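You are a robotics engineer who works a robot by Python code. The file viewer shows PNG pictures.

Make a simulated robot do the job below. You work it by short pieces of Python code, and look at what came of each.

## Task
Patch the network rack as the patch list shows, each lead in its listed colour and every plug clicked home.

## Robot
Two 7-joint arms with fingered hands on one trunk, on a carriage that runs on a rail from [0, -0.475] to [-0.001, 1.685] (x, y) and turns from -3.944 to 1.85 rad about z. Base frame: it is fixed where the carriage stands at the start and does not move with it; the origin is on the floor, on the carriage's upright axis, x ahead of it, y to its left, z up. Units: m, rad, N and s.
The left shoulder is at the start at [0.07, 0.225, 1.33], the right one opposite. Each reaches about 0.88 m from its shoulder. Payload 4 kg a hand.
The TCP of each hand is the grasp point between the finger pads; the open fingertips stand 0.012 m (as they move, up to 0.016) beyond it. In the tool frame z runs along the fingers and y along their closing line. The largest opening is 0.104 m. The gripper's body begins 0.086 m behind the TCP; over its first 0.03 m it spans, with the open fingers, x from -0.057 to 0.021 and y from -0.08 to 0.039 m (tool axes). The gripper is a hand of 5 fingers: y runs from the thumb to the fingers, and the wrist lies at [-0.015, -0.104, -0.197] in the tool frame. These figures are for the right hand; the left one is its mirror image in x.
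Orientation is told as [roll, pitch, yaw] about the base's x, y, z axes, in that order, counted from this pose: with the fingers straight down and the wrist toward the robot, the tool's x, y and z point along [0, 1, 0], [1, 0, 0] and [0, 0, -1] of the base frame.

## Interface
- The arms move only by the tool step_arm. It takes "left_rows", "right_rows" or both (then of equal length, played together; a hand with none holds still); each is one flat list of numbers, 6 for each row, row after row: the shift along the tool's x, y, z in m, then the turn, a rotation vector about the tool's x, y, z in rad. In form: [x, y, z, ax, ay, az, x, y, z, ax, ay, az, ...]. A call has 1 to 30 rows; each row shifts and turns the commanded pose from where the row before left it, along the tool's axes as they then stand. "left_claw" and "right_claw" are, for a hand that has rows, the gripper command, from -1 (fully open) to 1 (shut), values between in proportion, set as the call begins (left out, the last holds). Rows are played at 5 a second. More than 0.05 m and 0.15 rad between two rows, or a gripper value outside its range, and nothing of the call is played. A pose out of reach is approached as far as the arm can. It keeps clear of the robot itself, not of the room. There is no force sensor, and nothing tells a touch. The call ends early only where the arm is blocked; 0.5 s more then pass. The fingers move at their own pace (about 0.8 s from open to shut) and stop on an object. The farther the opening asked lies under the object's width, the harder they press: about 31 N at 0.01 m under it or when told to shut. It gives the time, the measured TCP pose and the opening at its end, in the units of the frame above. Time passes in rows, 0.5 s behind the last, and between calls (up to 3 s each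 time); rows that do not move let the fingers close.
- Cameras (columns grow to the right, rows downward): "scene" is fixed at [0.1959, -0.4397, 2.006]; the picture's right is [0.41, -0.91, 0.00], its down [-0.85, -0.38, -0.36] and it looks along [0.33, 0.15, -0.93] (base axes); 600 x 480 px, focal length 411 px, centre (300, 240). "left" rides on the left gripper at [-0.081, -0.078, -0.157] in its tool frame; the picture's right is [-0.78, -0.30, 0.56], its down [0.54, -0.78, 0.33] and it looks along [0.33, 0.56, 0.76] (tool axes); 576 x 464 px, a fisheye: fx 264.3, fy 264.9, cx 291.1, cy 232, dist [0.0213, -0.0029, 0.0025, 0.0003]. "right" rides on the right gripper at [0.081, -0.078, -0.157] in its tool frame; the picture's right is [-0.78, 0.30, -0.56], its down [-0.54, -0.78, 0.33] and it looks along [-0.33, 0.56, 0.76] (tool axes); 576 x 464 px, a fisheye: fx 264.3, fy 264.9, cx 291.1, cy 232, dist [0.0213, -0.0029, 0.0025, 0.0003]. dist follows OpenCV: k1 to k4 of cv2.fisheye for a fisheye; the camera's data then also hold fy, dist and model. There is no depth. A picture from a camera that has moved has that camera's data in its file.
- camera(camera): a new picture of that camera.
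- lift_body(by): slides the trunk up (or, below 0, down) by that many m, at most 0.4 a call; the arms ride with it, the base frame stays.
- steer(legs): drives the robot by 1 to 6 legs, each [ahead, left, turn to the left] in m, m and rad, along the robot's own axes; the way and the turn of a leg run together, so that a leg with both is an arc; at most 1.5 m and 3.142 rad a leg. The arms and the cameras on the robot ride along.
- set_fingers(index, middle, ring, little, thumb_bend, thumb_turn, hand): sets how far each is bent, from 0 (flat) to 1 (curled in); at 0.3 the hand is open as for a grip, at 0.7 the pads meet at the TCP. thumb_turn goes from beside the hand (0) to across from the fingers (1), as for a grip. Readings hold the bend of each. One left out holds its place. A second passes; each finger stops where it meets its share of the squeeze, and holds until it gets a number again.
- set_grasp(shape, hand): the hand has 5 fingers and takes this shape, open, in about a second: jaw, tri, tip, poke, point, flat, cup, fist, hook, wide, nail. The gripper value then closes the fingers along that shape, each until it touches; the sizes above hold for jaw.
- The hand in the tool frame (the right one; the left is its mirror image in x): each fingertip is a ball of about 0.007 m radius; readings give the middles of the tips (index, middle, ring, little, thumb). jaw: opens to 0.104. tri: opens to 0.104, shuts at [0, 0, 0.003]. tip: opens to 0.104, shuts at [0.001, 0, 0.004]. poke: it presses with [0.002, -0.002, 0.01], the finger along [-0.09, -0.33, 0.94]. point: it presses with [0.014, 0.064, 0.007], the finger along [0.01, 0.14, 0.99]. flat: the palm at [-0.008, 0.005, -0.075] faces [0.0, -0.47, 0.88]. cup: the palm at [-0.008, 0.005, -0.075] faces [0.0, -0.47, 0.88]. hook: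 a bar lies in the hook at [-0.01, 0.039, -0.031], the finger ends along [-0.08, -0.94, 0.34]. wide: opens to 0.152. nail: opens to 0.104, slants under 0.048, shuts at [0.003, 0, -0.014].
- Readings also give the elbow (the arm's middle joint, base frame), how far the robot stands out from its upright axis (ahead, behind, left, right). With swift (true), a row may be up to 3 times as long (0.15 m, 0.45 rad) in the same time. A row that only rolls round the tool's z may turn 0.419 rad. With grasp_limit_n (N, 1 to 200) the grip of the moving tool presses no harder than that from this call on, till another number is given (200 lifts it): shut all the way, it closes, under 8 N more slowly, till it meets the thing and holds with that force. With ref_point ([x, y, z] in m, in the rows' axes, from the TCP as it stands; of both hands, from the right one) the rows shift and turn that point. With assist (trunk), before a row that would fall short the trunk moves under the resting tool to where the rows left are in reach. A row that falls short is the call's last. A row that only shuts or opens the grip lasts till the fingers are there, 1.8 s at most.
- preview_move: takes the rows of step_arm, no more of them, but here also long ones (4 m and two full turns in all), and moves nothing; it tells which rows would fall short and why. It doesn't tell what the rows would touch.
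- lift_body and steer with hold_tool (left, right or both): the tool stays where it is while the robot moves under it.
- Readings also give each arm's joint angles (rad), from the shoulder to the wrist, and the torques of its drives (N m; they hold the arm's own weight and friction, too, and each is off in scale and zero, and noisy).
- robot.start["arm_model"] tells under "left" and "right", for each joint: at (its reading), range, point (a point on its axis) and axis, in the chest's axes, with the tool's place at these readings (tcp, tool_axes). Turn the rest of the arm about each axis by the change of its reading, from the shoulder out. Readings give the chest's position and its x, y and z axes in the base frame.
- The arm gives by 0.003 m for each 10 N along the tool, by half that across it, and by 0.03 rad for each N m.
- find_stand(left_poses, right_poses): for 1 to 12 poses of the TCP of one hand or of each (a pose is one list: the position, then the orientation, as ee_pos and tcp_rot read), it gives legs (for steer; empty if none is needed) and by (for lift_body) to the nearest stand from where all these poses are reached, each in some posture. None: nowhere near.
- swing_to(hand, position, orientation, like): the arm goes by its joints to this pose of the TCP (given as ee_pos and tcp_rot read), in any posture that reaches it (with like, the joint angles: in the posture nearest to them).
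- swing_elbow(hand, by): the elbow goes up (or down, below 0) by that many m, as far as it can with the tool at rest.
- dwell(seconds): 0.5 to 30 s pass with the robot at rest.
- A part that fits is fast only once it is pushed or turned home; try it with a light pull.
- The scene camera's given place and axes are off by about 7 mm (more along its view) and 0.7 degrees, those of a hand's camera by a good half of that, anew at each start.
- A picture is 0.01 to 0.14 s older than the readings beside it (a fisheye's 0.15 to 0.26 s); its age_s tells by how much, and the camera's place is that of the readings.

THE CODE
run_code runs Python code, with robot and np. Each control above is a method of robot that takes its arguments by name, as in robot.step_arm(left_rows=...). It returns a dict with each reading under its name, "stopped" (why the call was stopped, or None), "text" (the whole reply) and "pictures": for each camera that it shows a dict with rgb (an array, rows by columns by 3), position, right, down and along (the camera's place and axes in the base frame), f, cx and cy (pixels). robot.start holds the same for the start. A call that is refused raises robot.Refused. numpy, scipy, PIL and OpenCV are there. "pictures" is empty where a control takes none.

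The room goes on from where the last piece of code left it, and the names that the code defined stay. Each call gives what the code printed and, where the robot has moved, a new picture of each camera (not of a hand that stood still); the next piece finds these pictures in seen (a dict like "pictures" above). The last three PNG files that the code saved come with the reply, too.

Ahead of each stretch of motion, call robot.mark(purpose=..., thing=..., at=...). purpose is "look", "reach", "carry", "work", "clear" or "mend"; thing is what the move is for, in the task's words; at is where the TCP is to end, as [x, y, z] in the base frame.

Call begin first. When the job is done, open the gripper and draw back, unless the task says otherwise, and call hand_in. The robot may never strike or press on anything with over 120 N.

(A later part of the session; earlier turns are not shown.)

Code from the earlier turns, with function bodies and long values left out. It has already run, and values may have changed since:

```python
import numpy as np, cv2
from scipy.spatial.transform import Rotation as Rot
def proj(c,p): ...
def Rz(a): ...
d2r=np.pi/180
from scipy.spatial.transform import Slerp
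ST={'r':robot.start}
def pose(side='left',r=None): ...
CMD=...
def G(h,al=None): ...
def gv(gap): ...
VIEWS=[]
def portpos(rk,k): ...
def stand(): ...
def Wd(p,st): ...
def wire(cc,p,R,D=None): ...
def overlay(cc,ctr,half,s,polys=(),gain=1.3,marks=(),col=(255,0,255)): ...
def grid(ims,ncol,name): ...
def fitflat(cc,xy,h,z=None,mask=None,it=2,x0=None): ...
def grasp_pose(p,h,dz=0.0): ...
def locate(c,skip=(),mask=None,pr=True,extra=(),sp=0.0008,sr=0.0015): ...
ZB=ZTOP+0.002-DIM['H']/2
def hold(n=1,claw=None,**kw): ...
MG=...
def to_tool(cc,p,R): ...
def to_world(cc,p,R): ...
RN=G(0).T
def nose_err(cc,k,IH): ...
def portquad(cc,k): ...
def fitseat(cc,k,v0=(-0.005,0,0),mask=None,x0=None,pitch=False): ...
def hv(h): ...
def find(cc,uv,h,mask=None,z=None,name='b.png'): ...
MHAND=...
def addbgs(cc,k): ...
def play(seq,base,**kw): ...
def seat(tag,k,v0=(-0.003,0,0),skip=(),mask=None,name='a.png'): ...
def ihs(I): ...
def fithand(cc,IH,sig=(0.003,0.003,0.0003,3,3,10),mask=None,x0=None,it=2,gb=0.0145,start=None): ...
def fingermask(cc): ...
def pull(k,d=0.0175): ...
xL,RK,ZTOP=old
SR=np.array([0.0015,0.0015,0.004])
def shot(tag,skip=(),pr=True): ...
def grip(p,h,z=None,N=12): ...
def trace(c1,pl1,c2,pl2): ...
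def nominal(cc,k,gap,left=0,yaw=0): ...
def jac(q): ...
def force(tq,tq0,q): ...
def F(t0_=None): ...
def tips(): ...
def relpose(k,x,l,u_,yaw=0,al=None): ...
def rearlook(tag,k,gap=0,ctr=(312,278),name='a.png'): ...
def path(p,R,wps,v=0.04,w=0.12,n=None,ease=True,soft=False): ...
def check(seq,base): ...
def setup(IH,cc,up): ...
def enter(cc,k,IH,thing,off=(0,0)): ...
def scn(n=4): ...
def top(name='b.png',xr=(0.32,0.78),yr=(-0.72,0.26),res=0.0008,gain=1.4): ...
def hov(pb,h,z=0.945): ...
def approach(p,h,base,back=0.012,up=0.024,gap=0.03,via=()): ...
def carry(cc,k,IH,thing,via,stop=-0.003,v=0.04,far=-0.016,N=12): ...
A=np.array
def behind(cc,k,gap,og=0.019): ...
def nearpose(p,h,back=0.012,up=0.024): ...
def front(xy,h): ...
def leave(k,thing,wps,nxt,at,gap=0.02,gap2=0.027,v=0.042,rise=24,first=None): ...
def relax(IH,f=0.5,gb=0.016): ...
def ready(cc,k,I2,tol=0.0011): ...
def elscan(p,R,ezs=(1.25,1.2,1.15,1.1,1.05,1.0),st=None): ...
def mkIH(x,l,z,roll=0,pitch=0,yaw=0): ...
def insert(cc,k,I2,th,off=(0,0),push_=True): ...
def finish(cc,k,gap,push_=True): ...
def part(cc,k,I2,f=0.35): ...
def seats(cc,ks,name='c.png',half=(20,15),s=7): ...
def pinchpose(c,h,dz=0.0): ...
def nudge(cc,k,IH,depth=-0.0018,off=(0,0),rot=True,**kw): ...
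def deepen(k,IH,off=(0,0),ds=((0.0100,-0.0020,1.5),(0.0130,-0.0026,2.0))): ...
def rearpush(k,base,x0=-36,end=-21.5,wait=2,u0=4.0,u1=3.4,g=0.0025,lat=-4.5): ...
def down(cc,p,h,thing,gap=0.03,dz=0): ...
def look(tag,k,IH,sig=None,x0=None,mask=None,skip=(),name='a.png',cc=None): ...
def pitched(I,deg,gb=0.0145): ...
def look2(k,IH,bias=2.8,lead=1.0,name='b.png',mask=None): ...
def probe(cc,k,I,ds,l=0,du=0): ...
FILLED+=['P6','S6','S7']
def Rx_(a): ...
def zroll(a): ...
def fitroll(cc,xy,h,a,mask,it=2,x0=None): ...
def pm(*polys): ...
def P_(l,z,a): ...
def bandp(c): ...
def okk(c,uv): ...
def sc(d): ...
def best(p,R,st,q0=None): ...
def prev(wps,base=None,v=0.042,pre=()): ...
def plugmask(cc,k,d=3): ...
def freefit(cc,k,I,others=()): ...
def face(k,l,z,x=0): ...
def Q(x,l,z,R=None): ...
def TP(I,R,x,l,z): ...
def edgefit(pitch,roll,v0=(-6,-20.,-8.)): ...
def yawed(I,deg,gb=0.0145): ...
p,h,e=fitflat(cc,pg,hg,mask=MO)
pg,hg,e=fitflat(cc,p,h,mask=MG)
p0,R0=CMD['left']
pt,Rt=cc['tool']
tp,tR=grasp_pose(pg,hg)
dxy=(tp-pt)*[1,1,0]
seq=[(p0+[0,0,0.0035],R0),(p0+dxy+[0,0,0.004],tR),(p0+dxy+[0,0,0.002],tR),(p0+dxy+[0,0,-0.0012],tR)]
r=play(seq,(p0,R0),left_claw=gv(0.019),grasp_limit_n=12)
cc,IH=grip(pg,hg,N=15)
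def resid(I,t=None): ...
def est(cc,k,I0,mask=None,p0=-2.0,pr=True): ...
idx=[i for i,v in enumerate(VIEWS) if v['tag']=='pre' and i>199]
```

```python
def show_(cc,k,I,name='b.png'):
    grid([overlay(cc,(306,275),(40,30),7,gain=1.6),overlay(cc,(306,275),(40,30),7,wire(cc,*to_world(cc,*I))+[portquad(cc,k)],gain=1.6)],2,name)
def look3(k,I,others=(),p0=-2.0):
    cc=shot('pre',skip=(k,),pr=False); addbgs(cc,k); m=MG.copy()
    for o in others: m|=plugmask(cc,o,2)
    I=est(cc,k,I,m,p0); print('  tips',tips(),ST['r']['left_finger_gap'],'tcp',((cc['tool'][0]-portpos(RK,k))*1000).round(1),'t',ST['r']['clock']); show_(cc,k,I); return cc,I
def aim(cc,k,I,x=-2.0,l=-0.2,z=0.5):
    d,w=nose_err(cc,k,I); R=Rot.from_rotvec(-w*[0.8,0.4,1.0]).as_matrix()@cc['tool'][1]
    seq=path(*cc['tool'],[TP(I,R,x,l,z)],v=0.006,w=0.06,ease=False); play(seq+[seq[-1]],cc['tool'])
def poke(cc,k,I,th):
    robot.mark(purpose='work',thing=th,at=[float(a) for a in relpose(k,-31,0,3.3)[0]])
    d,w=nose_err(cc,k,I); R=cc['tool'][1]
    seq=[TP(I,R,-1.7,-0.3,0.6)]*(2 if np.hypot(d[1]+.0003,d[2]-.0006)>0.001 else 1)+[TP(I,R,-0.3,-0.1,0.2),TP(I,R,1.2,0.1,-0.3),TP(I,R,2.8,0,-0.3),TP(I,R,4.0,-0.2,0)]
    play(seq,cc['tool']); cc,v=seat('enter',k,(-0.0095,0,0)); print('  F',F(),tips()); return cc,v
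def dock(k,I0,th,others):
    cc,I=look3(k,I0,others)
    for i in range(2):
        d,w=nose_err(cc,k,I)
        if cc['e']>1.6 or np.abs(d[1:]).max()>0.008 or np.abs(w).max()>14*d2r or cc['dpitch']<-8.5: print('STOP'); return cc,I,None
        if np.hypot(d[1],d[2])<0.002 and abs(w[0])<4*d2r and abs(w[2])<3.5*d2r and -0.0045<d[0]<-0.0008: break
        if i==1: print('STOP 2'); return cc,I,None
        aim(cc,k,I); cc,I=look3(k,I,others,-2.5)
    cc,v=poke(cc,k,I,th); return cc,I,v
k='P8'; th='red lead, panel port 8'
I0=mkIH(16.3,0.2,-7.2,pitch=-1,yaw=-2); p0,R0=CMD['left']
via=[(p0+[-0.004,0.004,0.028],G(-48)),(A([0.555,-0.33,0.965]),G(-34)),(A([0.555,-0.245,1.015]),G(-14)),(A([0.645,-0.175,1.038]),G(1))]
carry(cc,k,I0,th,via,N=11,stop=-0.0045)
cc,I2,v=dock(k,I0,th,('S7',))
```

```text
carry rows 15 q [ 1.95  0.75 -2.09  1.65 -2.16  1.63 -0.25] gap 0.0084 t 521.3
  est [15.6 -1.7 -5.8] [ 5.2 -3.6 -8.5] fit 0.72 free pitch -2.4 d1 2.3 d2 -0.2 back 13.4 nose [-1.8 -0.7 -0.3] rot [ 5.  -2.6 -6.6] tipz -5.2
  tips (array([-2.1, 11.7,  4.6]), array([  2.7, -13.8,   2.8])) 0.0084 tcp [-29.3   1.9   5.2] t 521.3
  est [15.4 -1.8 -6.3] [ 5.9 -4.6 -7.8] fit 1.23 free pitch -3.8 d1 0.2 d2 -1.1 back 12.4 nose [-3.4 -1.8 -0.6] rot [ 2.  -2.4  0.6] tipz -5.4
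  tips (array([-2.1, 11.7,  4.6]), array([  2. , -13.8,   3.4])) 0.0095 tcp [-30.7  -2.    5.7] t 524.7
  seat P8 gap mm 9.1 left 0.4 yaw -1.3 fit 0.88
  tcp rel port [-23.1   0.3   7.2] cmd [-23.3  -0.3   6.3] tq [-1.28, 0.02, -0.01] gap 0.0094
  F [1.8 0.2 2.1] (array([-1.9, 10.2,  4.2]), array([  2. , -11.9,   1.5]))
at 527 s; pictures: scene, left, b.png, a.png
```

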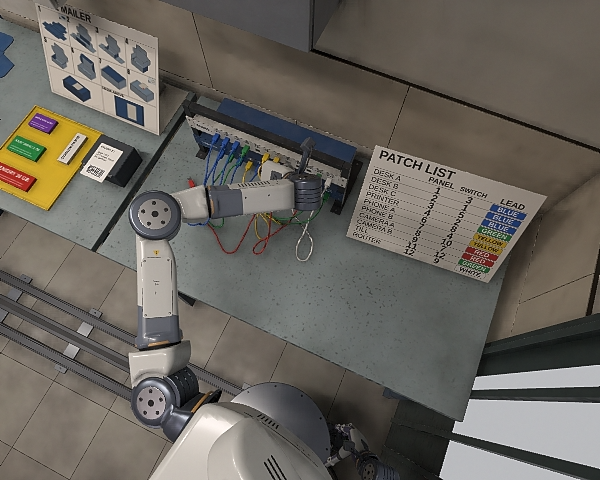

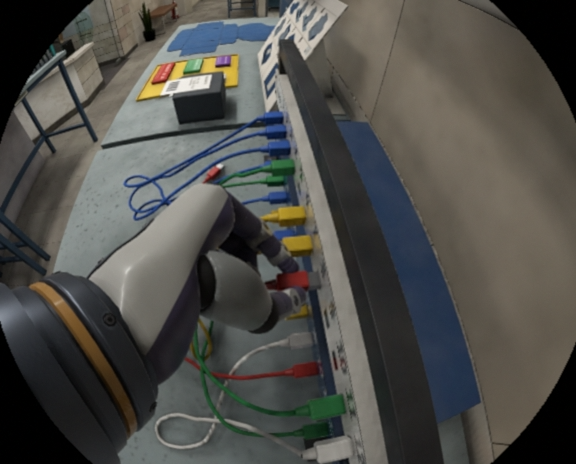

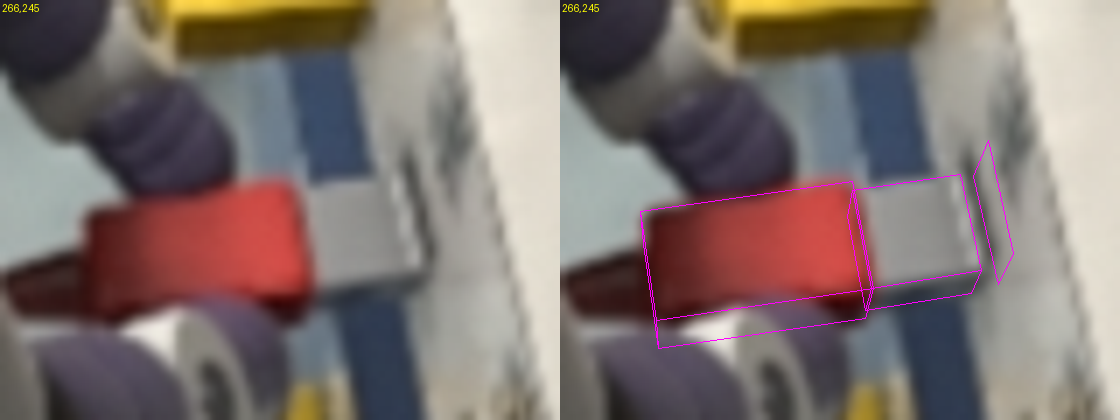

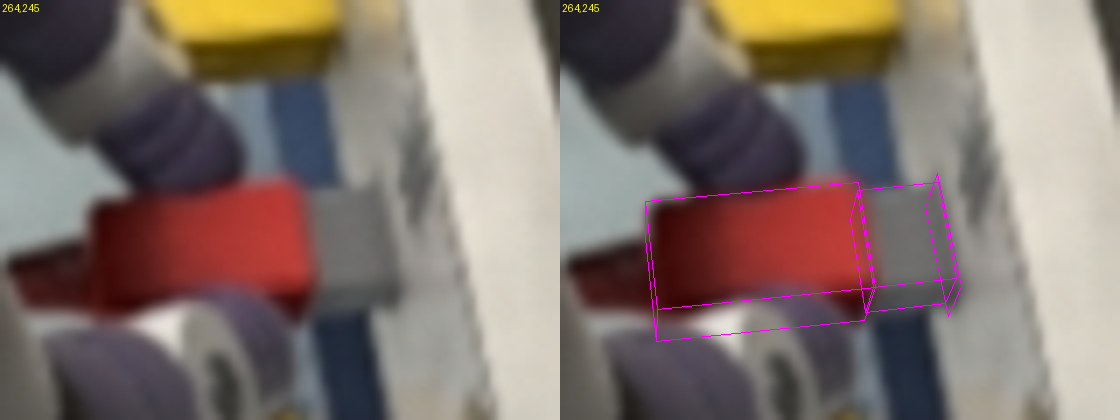

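```python
I3=mkIH(14.4,-1.6,-6.8,roll=4,yaw=-6)
cc,v=deepen(k,I3,(0,0),ds=((0.0068,-0.001,0.5),(0.0095,-0.0018,1.0),(0.0112,-0.0022,1.2)))
if -v[0]<0.0076: cc=finish(cc,k,-v[0])
```

```text
seat P8 gap mm 5.5 left -0.3 yaw -3.2 fit 0.93
  tcp rel port [-18.6  -0.1   7.6] cmd [-15.3  -1.7   6.7] tq [-1.77, -1.0, 0.0] gap 0.0089
  F [ 6.4 -2.3  2. ] (array([-1.9, 10.2,  4.2]), array([  3.4, -12.2,   2.4]))
  tcp rel port [-39.3  -1.    5.1] cmd [-40.5   0.    4. ] F [-1.8  0.2  1.5] tips (array([ 0. , 16.2,  4.3]), array([  0.1, -17.6,   2.3])) gap 0.0166 ports 3
  seat P8 gap mm 5.6 left 0.1 yaw 0.1 fit 1.23
  tcp rel port [-27.7  -2.2   5.5] cmd [-20.5  -4.5   3.4] F [10.2 -2.1 -0.4] tips (array([-0.3, 12.4,  4.7]), array([ 4.9, -8.9,  1.9])) gap 0.0027 ports 3
  seat P8 gap mm 0.6 left -0.3 yaw 0.5 fit 0.85
at 532 s; pictures: scene, left, a.png
```

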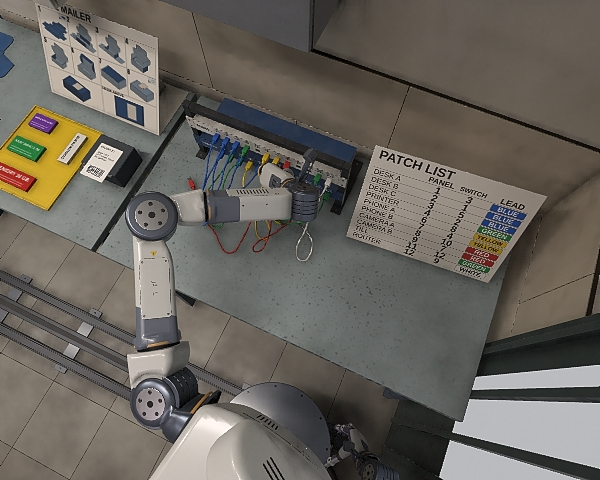

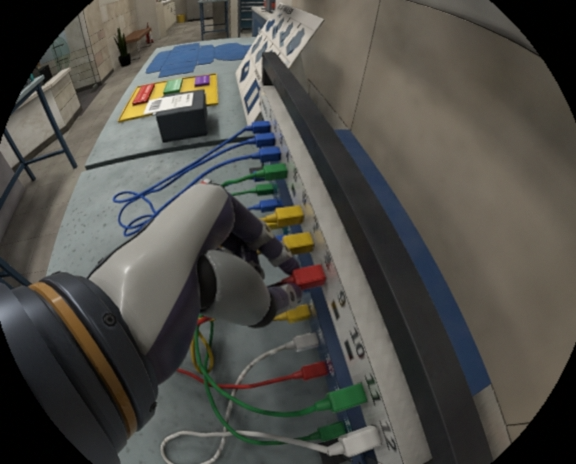

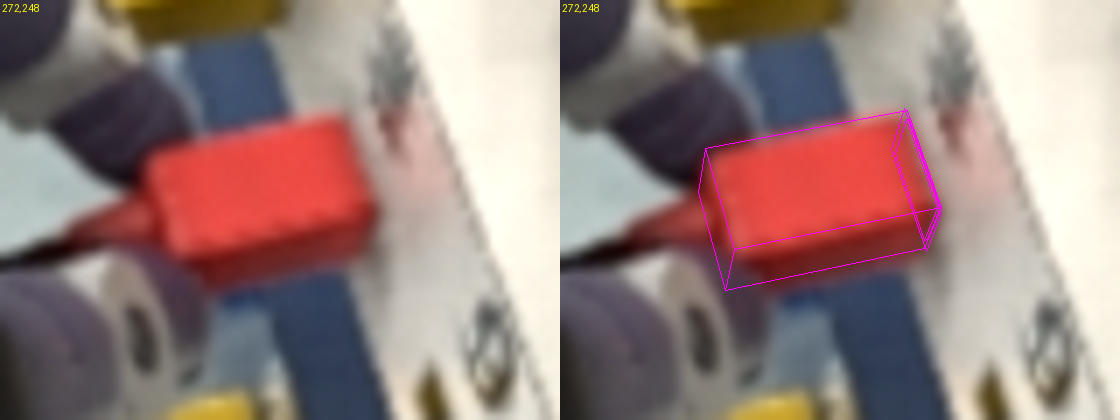

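```python
cc=shot('chk',skip=(k,)); print([o[0] for o in cc['obs']])
for kk in ('P8','P7','P6','P11','S9','S10'):
    addbgs(cc,kk); fitseat(cc,kk,(-0.001,0,0),mask=MG if kk=='P8' else MHAND)
seats(cc,['P8','P7','P6','P11'],half=(22,16),s=9,name='c.png')
overlay(cc,(312,255),(36,50),10,gain=1.5).save('a.png')
```

```text
locate ['P5', 'P9', 'P10'] [ 0.  -0.5 -0.6 -0.4  0.1  0.8] rms 0.21 tcp [ 0.7125 -0.17    1.0188]
['P5', 'P9', 'P10']
  seat P8 gap mm 0.7 left -0.3 yaw 0.4 fit 0.85
  seat P7 gap mm 1.0 left 0.1 yaw -1.0 fit 0.88
  seat P6 gap mm 0.8 left -0.3 yaw -1.5 fit 1.90
  seat P11 gap mm 0.4 left -0.1 yaw -0.2 fit 0.98
  seat S9 gap mm 0.5 left 0.3 yaw -2.6 fit 1.03
  seat S10 gap mm 0.5 left 0.5 yaw 0.3 fit 0.91
at 532 s; pictures: c.png, a.png
```

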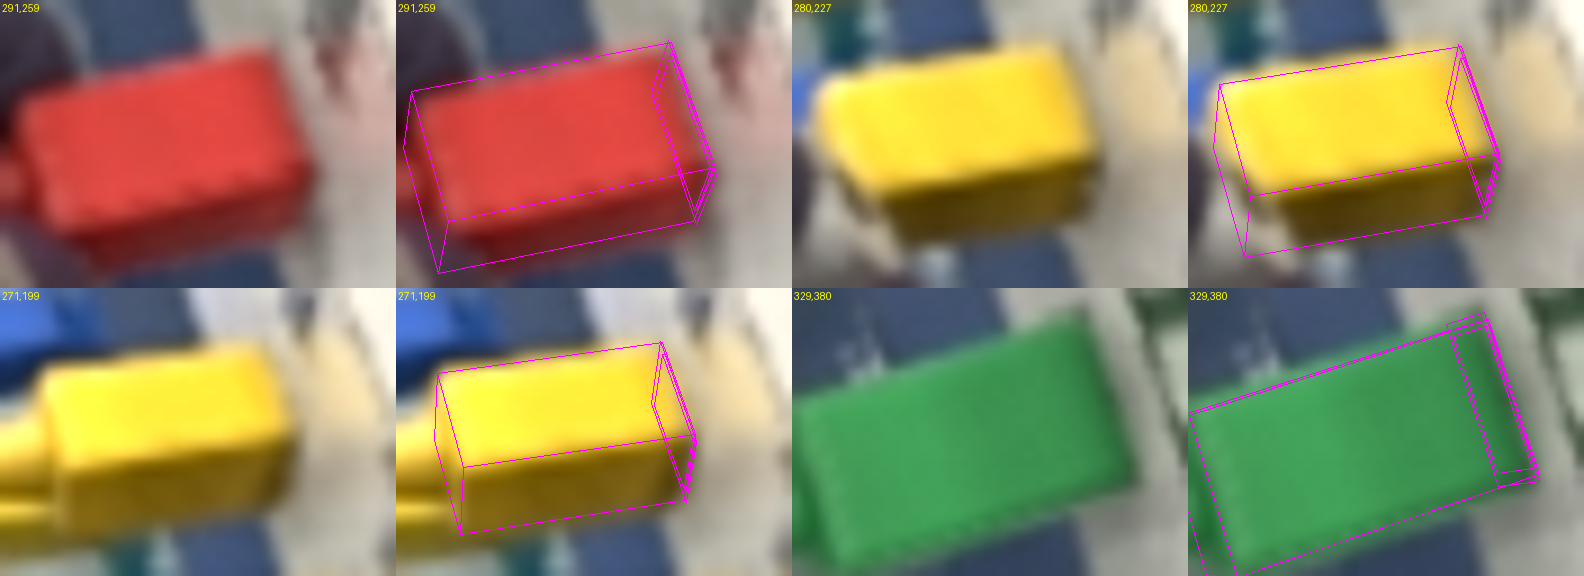

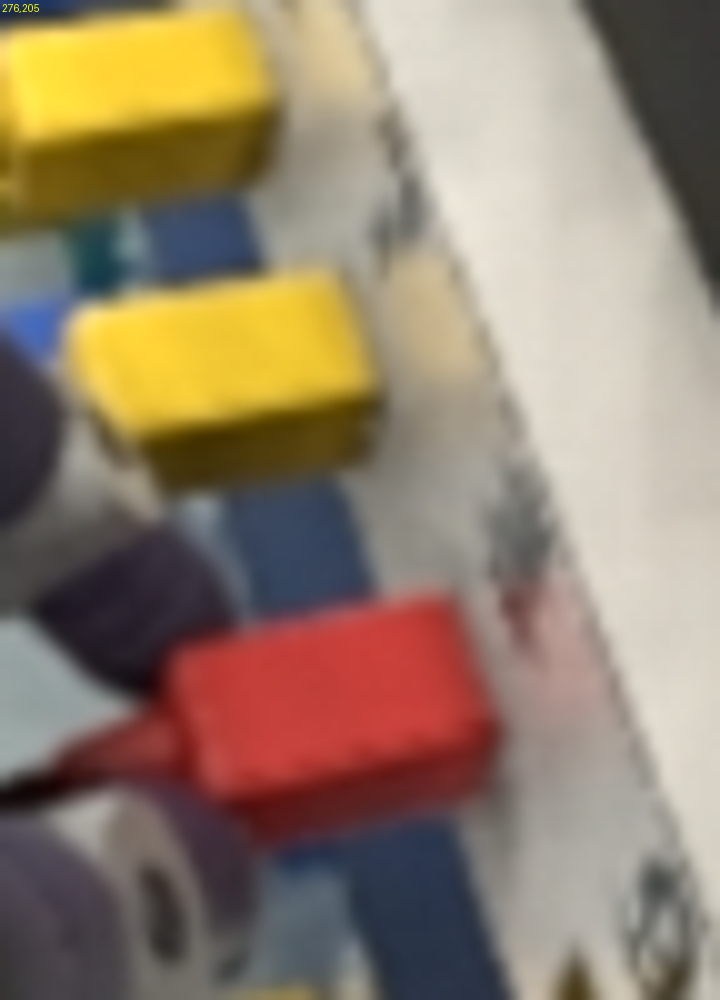

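```python
FILLED.append('P8')
print([(i,v['tag']) for i,v in enumerate(VIEWS)][237:])
ims=[]
for i in (238,239,240,241):
    c=locate(VIEWS[i],skip=tuple(FILLED),mask=MHAND,pr=False,sp=0.001,sr=SR); uv=proj(c,A([0.628,0.112,ZB]))
    ims.append(overlay(c,np.ravel(uv)+[-22,14],(50,36),6,gain=1.5))
grid(ims,2,'a.png')
top('b.png',xr=(0.42,0.72),yr=(-0.2,0.22),res=0.00035)
st=stand()
for hh in (10,20,30,40,50,60): print(hh,best(pinchpose((0.628,0.112),hh)[0],G(hh),st))
```

```text
[(237, 'shut'), (238, 'pre'), (239, 'pre'), (240, 'enter'), (241, 'deep'), (242, 'rear'), (243, 'pushed'), (244, 'chk')]
10 (np.float64(0.29), 1.15, [1.69, 1.35, -2.15, 1.69, -2.58, 1.27, -0.27])
20 (np.float64(0.38), 1.15, [1.66, 1.27, -2.12, 1.63, -2.48, 1.41, -0.16])
30 (np.float64(0.46), 1.15, [1.64, 1.18, -2.1, 1.54, -2.38, 1.52, -0.06])
40 (np.float64(-1.08), 1.25, [1.93, 0.16, -3.65, 1.43, -0.96, 0.59, 0.07])
50 (np.float64(0.33), 1.15, [1.62, 0.99, -2.12, 1.29, -2.12, 1.67, 0.1])
60 (np.float64(0.29), 1.15, [1.62, 0.89, -2.17, 1.12, -1.97, 1.71, 0.16])
at 532 s; pictures: a.png, b.png
```

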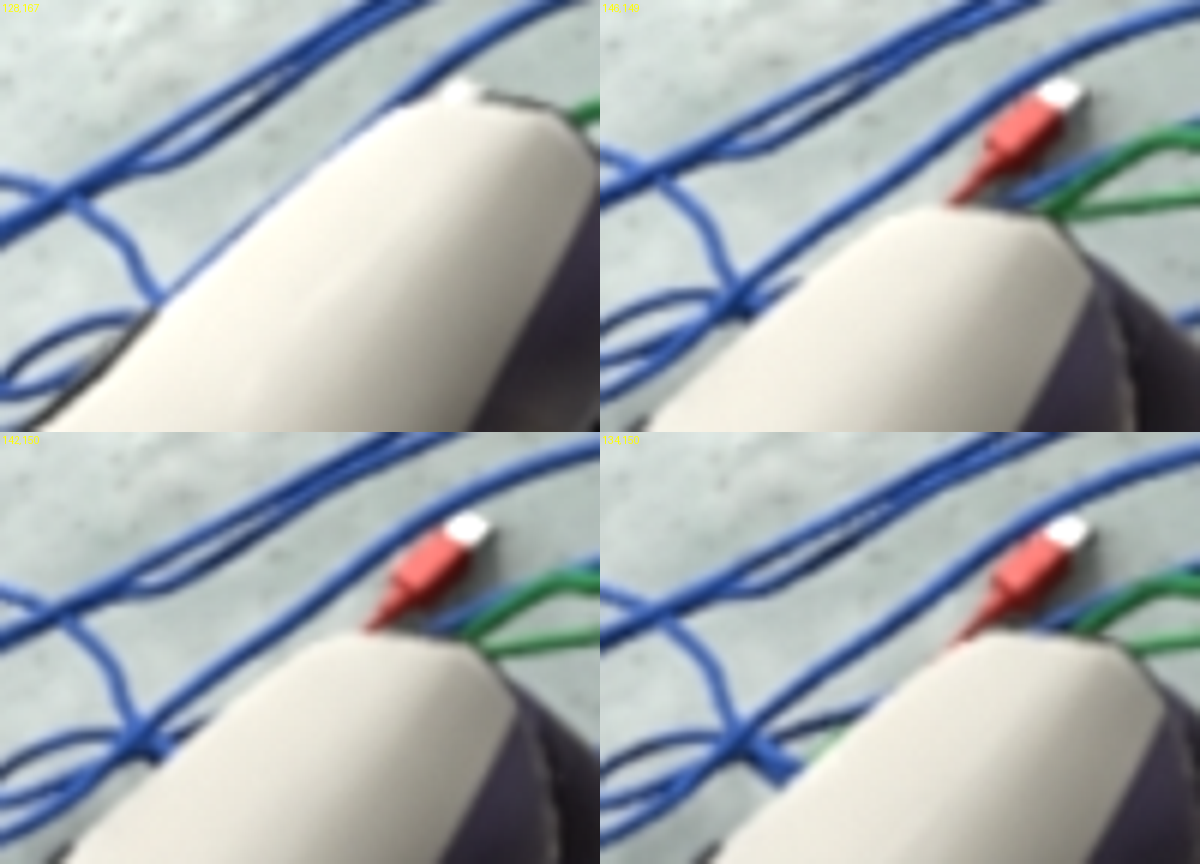

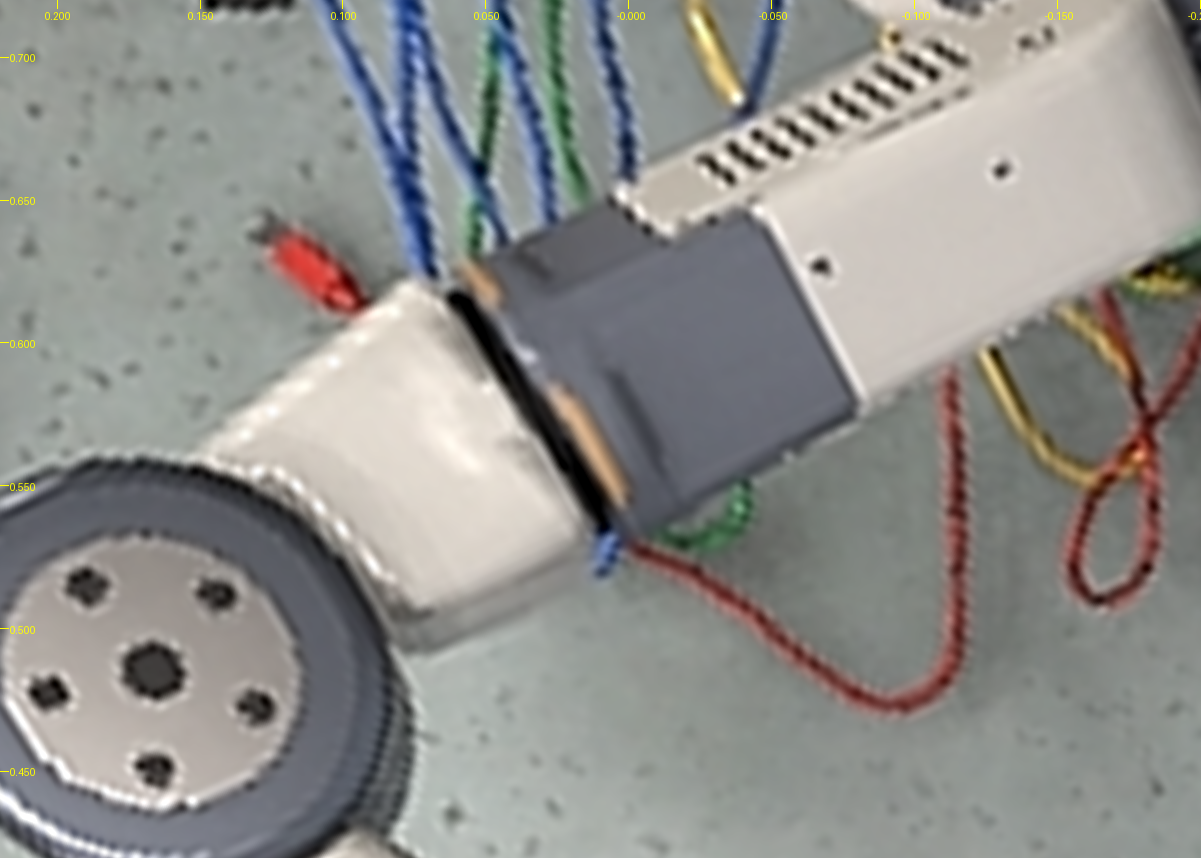

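```python
CS={}
ims=[]
for i in (226,227,233,239):
    c=locate(VIEWS[i],skip=tuple(FILLED),mask=MHAND,pr=False,sp=0.001,sr=SR); CS[i]=c; uv=np.ravel(proj(c,A([0.60,0.075,ZB])))
    ims.append(overlay(c,uv+[0,0],(44,40),7,gain=1.7,marks=proj(c,A([[0.628,0.112,ZB],[0.585,0.068,ZB]]))))
grid(ims,2,'a.png')
```

```text
at 532 s; pictures: a.png
```

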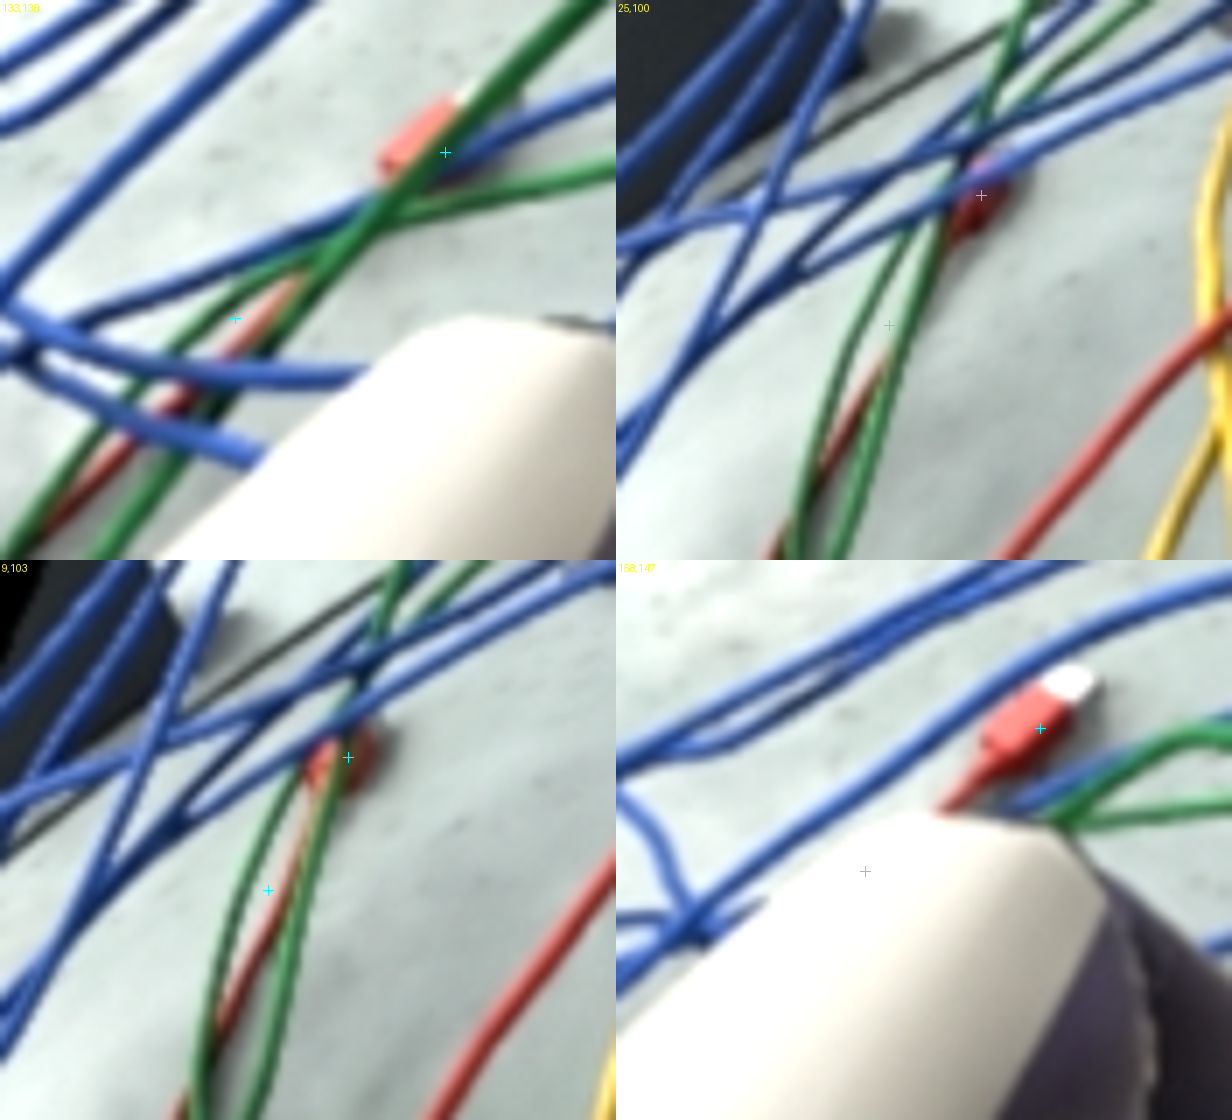

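```python
cs=[locate(VIEWS[i],skip=tuple(FILLED),mask=MHAND,pr=False,sp=0.001,sr=SR) for i in (239,240)]
ims=[]
for a in (-30,0,15,30,45,60,90):
    out=[]
    for c in cs:
        im=np.asarray(c['rgb'],float); mb=(im[...,2]>im[...,0]*1.35)|(im[...,1]>im[...,0]*1.35); mb=cv2.dilate(mb.astype(np.uint8),np.ones((3,3),np.uint8))>0
        p_,h_,e=fitroll(c,front((0.627,0.114),50)[:2],50,a,mb,x0=-0.03); out.append((p_.round(4).tolist(),round(h_,1),round(e,2)))
    print(a,out)
    if a in(0,30,60,90): ims.append(overlay(c,np.ravel(proj(c,p_))+[-3,3],(18,16),14,wire(c,p_,Rz(h_*d2r)@Rx_(a)),gain=1.2))
grid(ims,2,'a.png')
c=cs[0]; overlay(c,(190,170),(80,65),7,gain=1.3).save('c.png')
```

```text
-30 [([0.6296, 0.1166, 0.867], np.float64(65.0), np.float64(2.09)), ([0.6297, 0.1201, 0.867], np.float64(45.5), np.float64(2.35))]
0 [([0.6313, 0.1191, 0.8646], np.float64(53.1), np.float64(1.49)), ([0.6337, 0.1192, 0.8646], np.float64(51.5), np.float64(1.56))]
15 [([0.6301, 0.1194, 0.8661], np.float64(54.3), np.float64(1.75)), ([0.633, 0.1191, 0.8661], np.float64(53.1), np.float64(1.72))]
30 [([0.6268, 0.1175, 0.867], np.float64(40.0), np.float64(1.53)), ([0.6316, 0.1201, 0.867], np.float64(56.9), np.float64(1.79))]
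45 [([0.6278, 0.1214, 0.8675], np.float64(46.1), np.float64(1.61)), ([0.6298, 0.1208, 0.8675], np.float64(45.1), np.float64(1.85))]
60 [([0.6278, 0.1219, 0.8674], np.float64(46.7), np.float64(1.68)), ([0.6304, 0.1224, 0.8674], np.float64(46.7), np.float64(1.77))]
90 [([0.633, 0.1154, 0.8657], np.float64(48.0), np.float64(1.58)), ([0.6356, 0.1164, 0.8657], np.float64(46.6), np.float64(1.59))]
at 532 s; pictures: a.png, c.png
```

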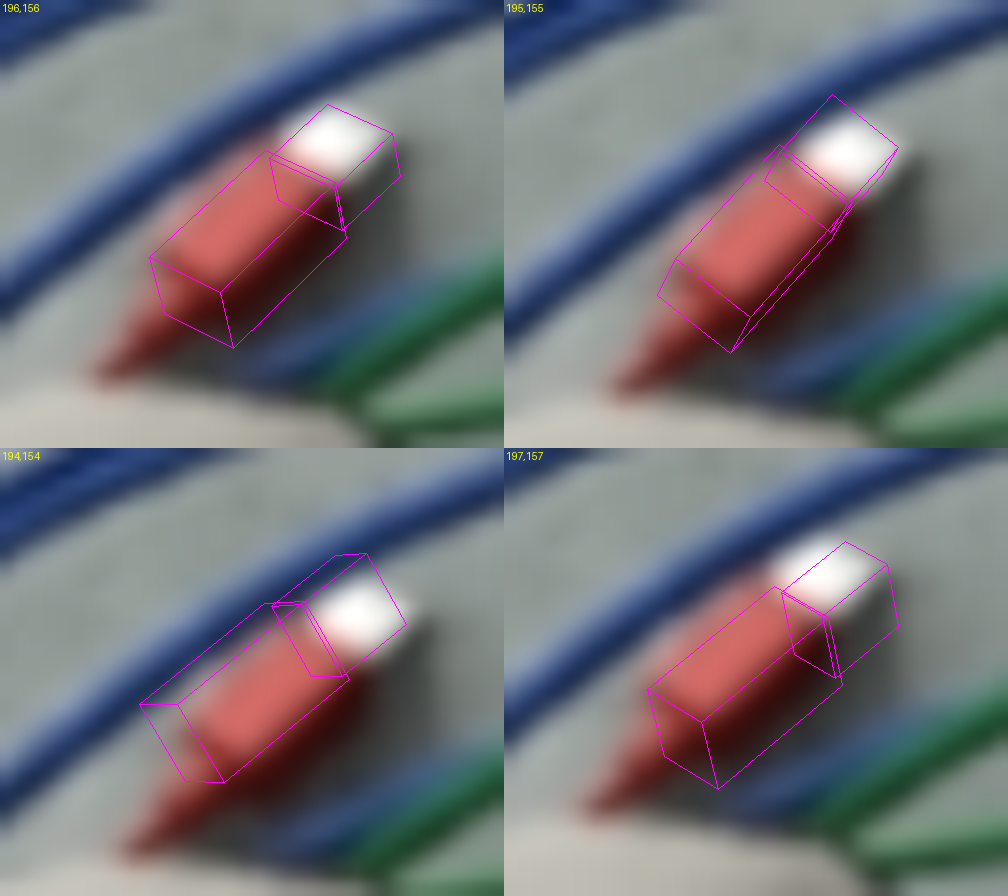

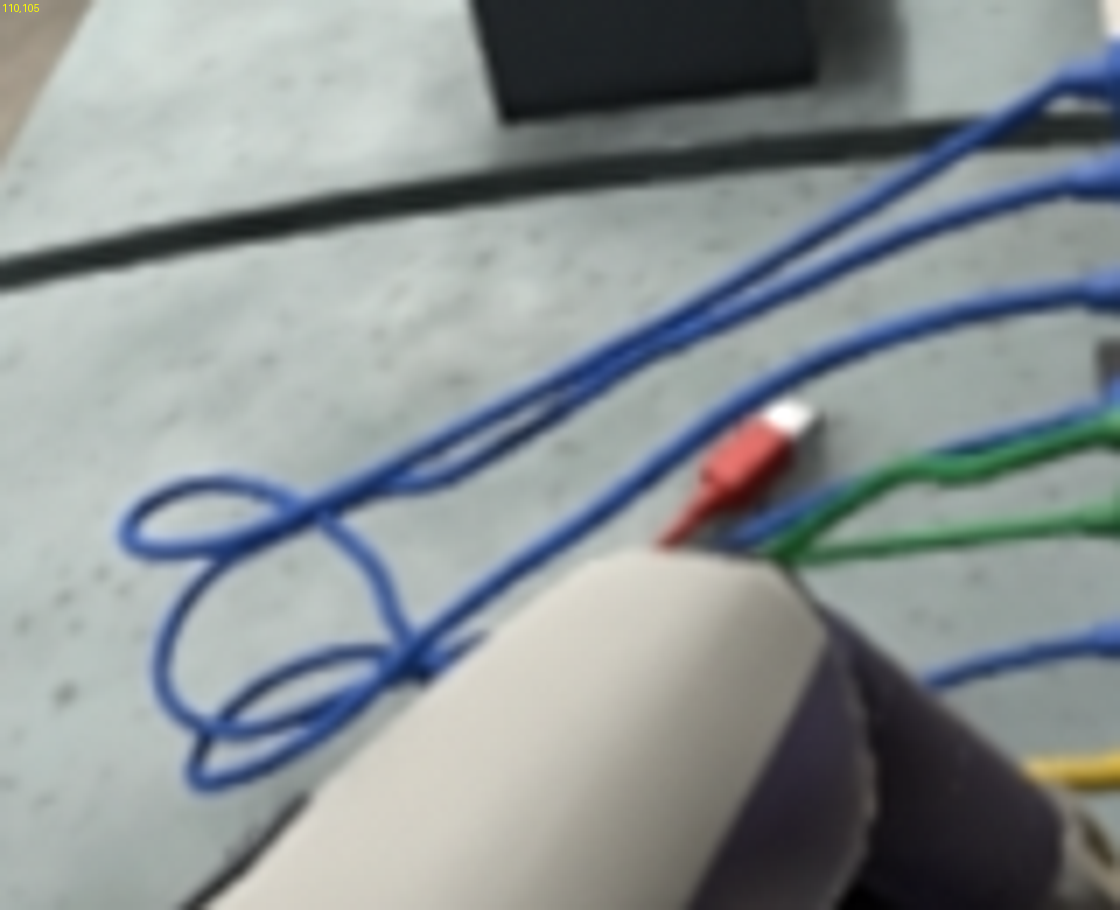

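```python
h=50; p=A([0.6338,0.1205,ZB]); pn=nearpose(p,h)
wps=[(A([0.655,-0.125,1.062]),G(6)),(A([0.615,-0.01,1.062]),G(20)),(A([0.598,0.09,1.025]),G(37)),(A([0.606,0.103,0.95]),G(47)),pn]
leave(k,'red lead',wps,'last red plug',pinchpose(p-hv(h)*0.0115,h)[0],gap2=0.025)
cc=shot('near'); print(CMD['left'][0],pose()[0])
p,h=find(cc,proj(cc,p-hv(h)*0.0115),h,name='a.png')
```

```text
rows 17 q [ 1.74  1.02 -2.21  1.38 -2.09  1.7   0.12] el [0.3404, 0.0381, 1.1737] t 536.7
  locate [] [0. 0. 0. 0. 0. 0.] rms None tcp [0.616  0.1022 0.893 ]
[0.61564141 0.09885943 0.8937    ] [0.6166 0.1023 0.8926]
  plug [0.6315 0.1211 0.8646] 48.3 fit 1.43
at 537 s; pictures: scene, left, a.png
```

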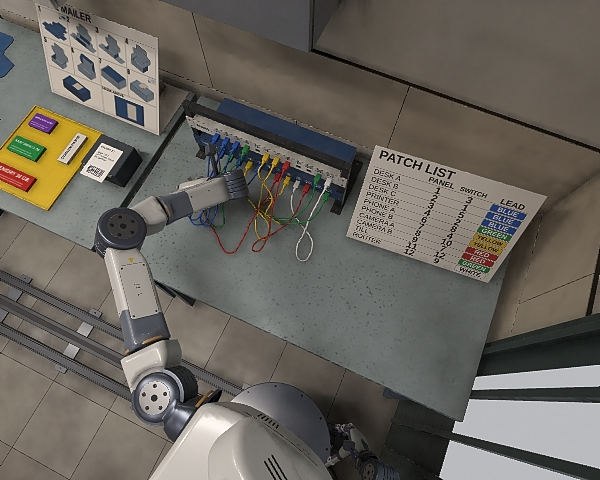

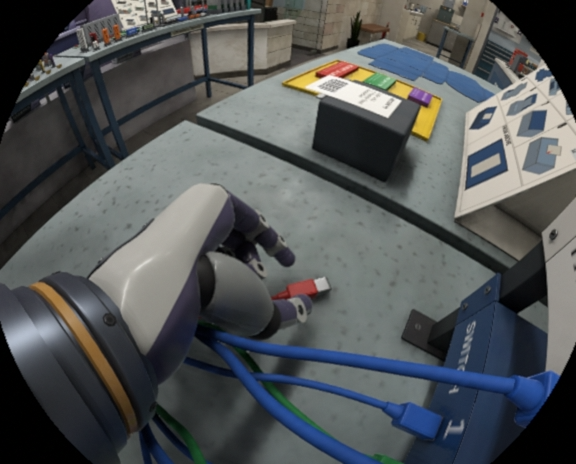

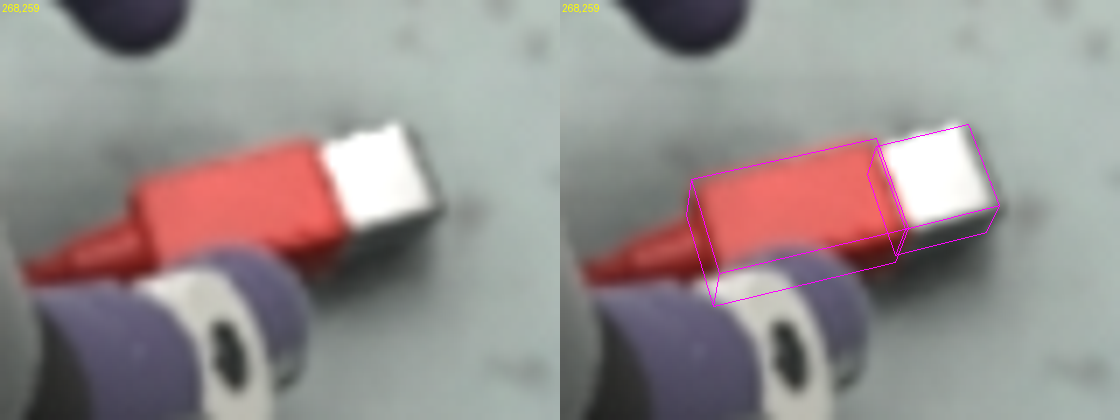

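```python
th='last red plug'
down(cc,p,h,th,gap=0.024,dz=0.0008)
cc,IH=grip(p,h,N=14)
for up_ in (-5,-6,-7,-8): I=setup(IH,cc,up_); print(up_,ihs(I),np.round(resid(I),1))
print(pose()[0])
```

```text
down: err [-1.1 -1.   1.9] [ 1. -1. -0.] q [ 1.69  1.01 -2.2   1.35 -2.11  1.65  0.12] gap 0.0223
  gap 0.0037 tips [-0.0021, 0.0099, 0.0049] [-0.001, -0.0132, 0.0042] tq [12.72, 0.04, 3.67, -1.2, -0.21, 0.59, -0.2] t 539.3
  moved [1.8 1.  0. ] -1.3 in hand [18.9 -0.7 -7.4] [ 0.2  0.1 -1.2] 0.8 tcp z 0.872 ports 0
-5 [18.1 -1.7 -5. ] [ 0.2  0.1 -1.2] [ 0.2 14. ]
-6 [18.4 -1.3 -6. ] [ 0.2  0.1 -1.2] [ 0.7 14.3]
-7 [18.8 -0.9 -7. ] [ 0.2  0.1 -1.2] [ 1.1 14.6]
-8 [19.1 -0.4 -8. ] [ 0.2  0.1 -1.2] [ 1.5 15. ]
[0.6199 0.1078 0.8722]
at 539 s; pictures: scene, left, a.png
```

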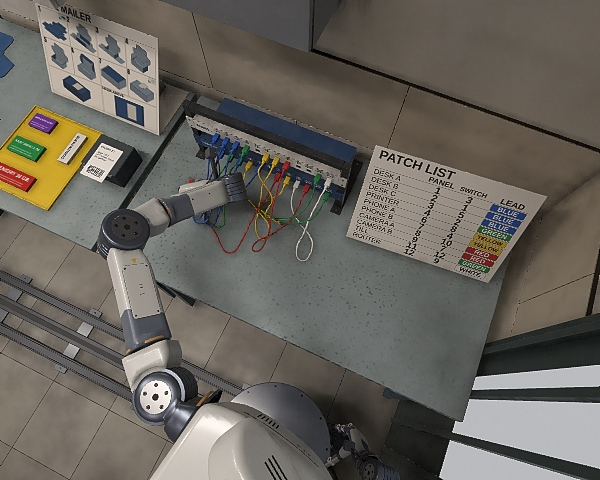

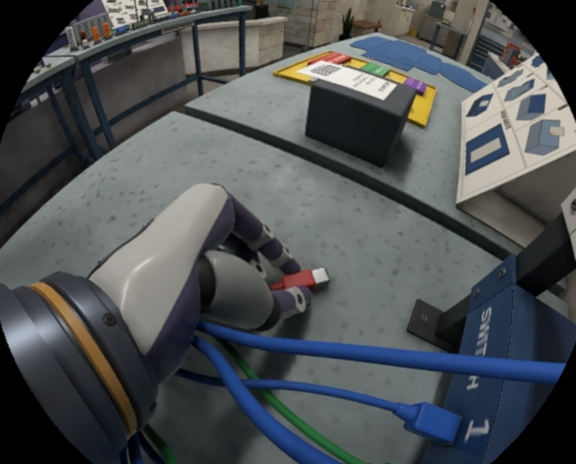

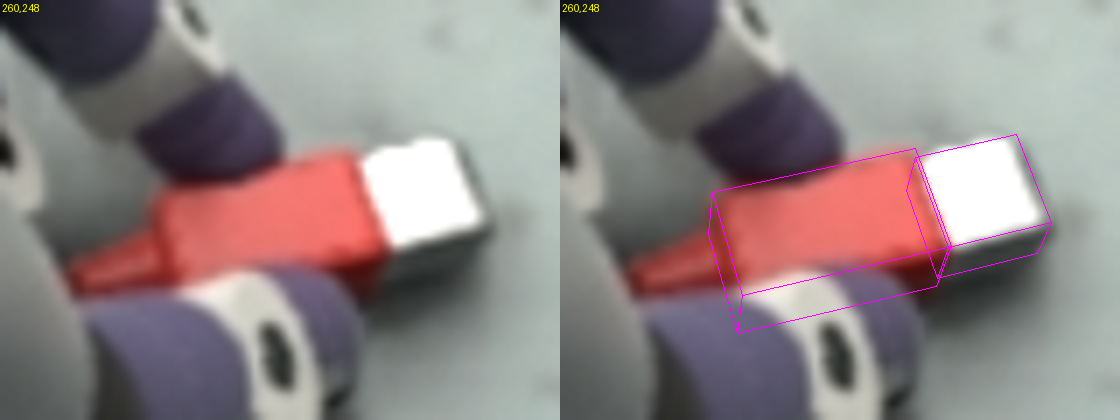

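```python
k='P9'; th='red lead, panel port 9'
I0=mkIH(17.9,-0.8,-7.2,pitch=-1,yaw=-1); p0,R0=CMD['left']
via=[(p0+[-0.006,0.003,0.03],G(47)),(A([0.54,0.125,0.928]),G(42)),(A([0.46,0.07,0.94]),G(31)),(A([0.445,-0.04,0.968]),G(20)),(A([0.515,-0.15,1.02]),G(8)),(A([0.635,-0.196,1.04]),G(1))]
carry(cc,k,I0,th,via,N=12,stop=-0.0045)
cc,I2,v=dock(k,I0,th,('S8',))
```

```text
carry rows 22 q [ 2.04  0.63 -2.22  1.65 -2.05  1.58 -0.17] gap 0.0 t 544.5
  est [17.1 -5.  -5.7] [-39.7  -3.7 -16.6] fit 1.03 free pitch -1.5 d1 1.0 d2 -1.5 back 17.0 nose [-4.8 -7.7  3.1] rot [-39.7  -3.1 -15.5] tipz -3.9
  tips (array([-1.2,  9.4,  4.1]), array([  7.5, -13.7,   3.1])) 0.0 tcp [-33.4  -0.3   7.5] t 544.5
STOP
at 545 s; pictures: scene, left, b.png
```

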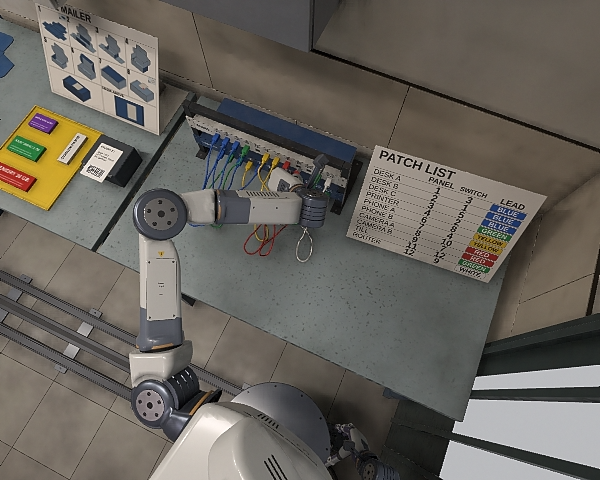

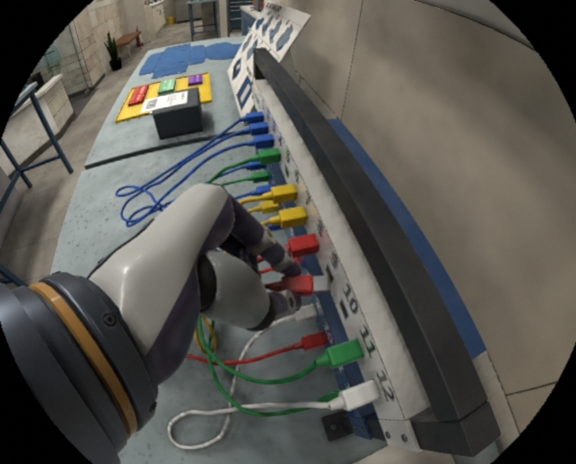

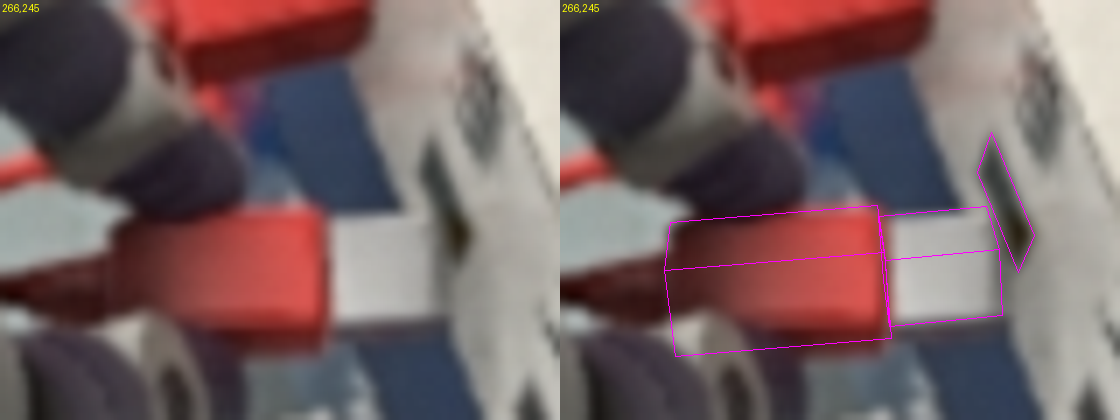

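```python
robot.mark(purpose='mend',thing='red lead plug, turned in the pinch',at=[float(a) for a in cc['tool'][0]])
hold(2,1.0,grasp_limit_n=6)
cc=shot('pre',skip=(k,),pr=False); addbgs(cc,k); print(tips())
def multi(cc,I0s,m,sig=(0.004,0.004,0.0001,8,8,15)):
    out=[]
    for I_ in I0s:
        I,e,v=fithand(cc,I_,sig,mask=m,x0=-0.022,it=2); out.append((e,I)); print('  ',ihs(I),round(e,2),np.round(resid(I),1),(nose_err(cc,k,I)[0]*1000).round(1))
    return min(out,key=lambda a:a[0])[1]
m=pm([(250,289),(284,286),(293,287),(302,294),(302,312),(250,312)],[(270,250),(303,250),(303,272),(292,278),(270,276)])
I=multi(cc,[mkIH(16.5,-4,-7.5,roll=r_,pitch=-2,yaw=y_) for r_,y_ in((0,-14),(10,-14),(18,-12),(5,-5))],m)
show_(cc,k,I)
```

```text
gap 0.0006 tips [-0.0012, 0.0094, 0.0041] [0.0075, -0.0138, 0.0032] tq [17.56, -2.23, 5.54, -2.37, -0.8, 0.51, -0.09] t 545.5
(array([-1.2,  9.4,  4.1]), array([  7.5, -13.8,   3.2]))
   [17.1 -5.3 -6.1] [  5.2  -6.  -13.1] 0.84 [ 0.9 17.2] [-4.9 -7.7  2.4]
   [17.  -5.4 -5.9] [  5.5  -6.  -13. ] 0.84 [ 0.8 17.2] [-4.9 -7.8  2.6]
   [16.9 -5.5 -5.7] [  5.5  -6.  -13. ] 0.84 [ 0.7 17.2] [-5.  -7.9  2.9]
   [17.  -5.4 -5.8] [  5.2  -6.  -13.1] 0.84 [ 0.7 17.2] [-5.  -7.8  2.7]
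at 545 s; pictures: scene, b.png
```

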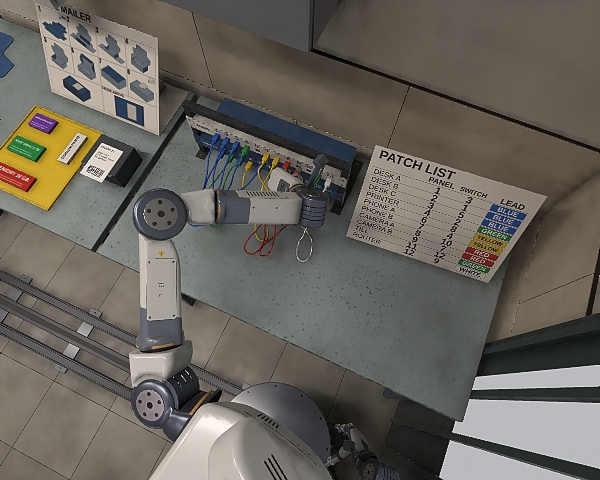

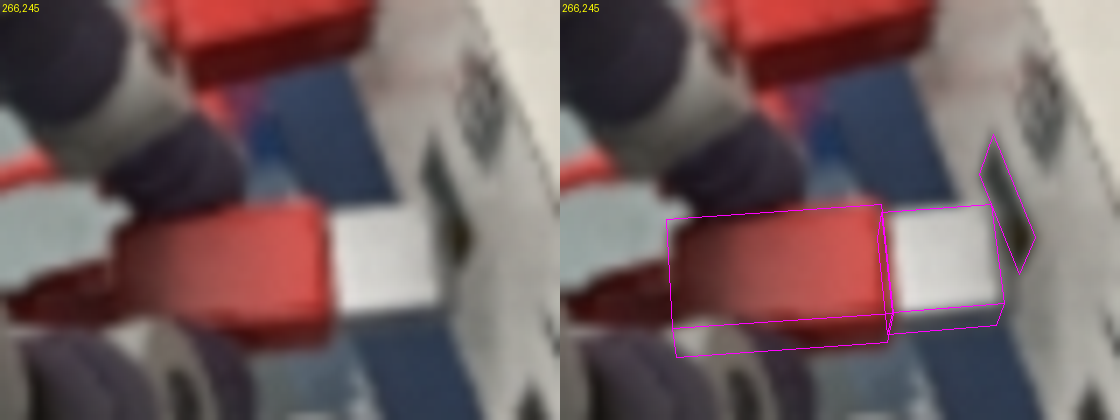

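```python
Rl=Rz(RK[3])@mkIH(0,0,0,roll=4,yaw=-9)[1].T
robot.mark(purpose='mend',thing='red lead plug, tipped in the pinch',at=[float(a) for a in Q(-23.5,-12,-10.2)[0]])
R0=cc['tool'][1]; Rm=Slerp([0,1],Rot.from_matrix(np.array([R0,Rl])))(0.55).as_matrix()
seq=[Q(-36,-7,1,Rm),Q(-36,-12,-15),Q(-33,-12,-24.5),Q(-23.5,-12,-24.5),Q(-23,-12,-20.5),Q(-23,-12,-15),Q(-23.5,-12,-11.4),Q(-23.5,-12,-10.2),Q(-23.5,-12,-10.2)]
check(seq,cc['tool']); play(seq,cc['tool'])
cc=shot('under',skip=(k,),pr=True); print('tcp rel',((cc['tool'][0]-portpos(RK,k))*1000).round(1),F(),tips(),ST['r']['left_finger_gap'])
overlay(cc,(302,280),(45,34),12,gain=1.6).save('a.png')
```

```text
locate ['P10'] [ 0.4  0.1  0.2  0.1 -0.2 -0.3] rms 0.05 tcp [ 0.716  -0.2127  1.0028]
tcp rel [-24.3 -14.  -10.5] [-1.7  0.8  3.3] (array([-1.3,  7.4,  4.9]), array([  5.4, -12.6,   3.3])) 0.002
at 547 s; pictures: scene, left, a.png
```

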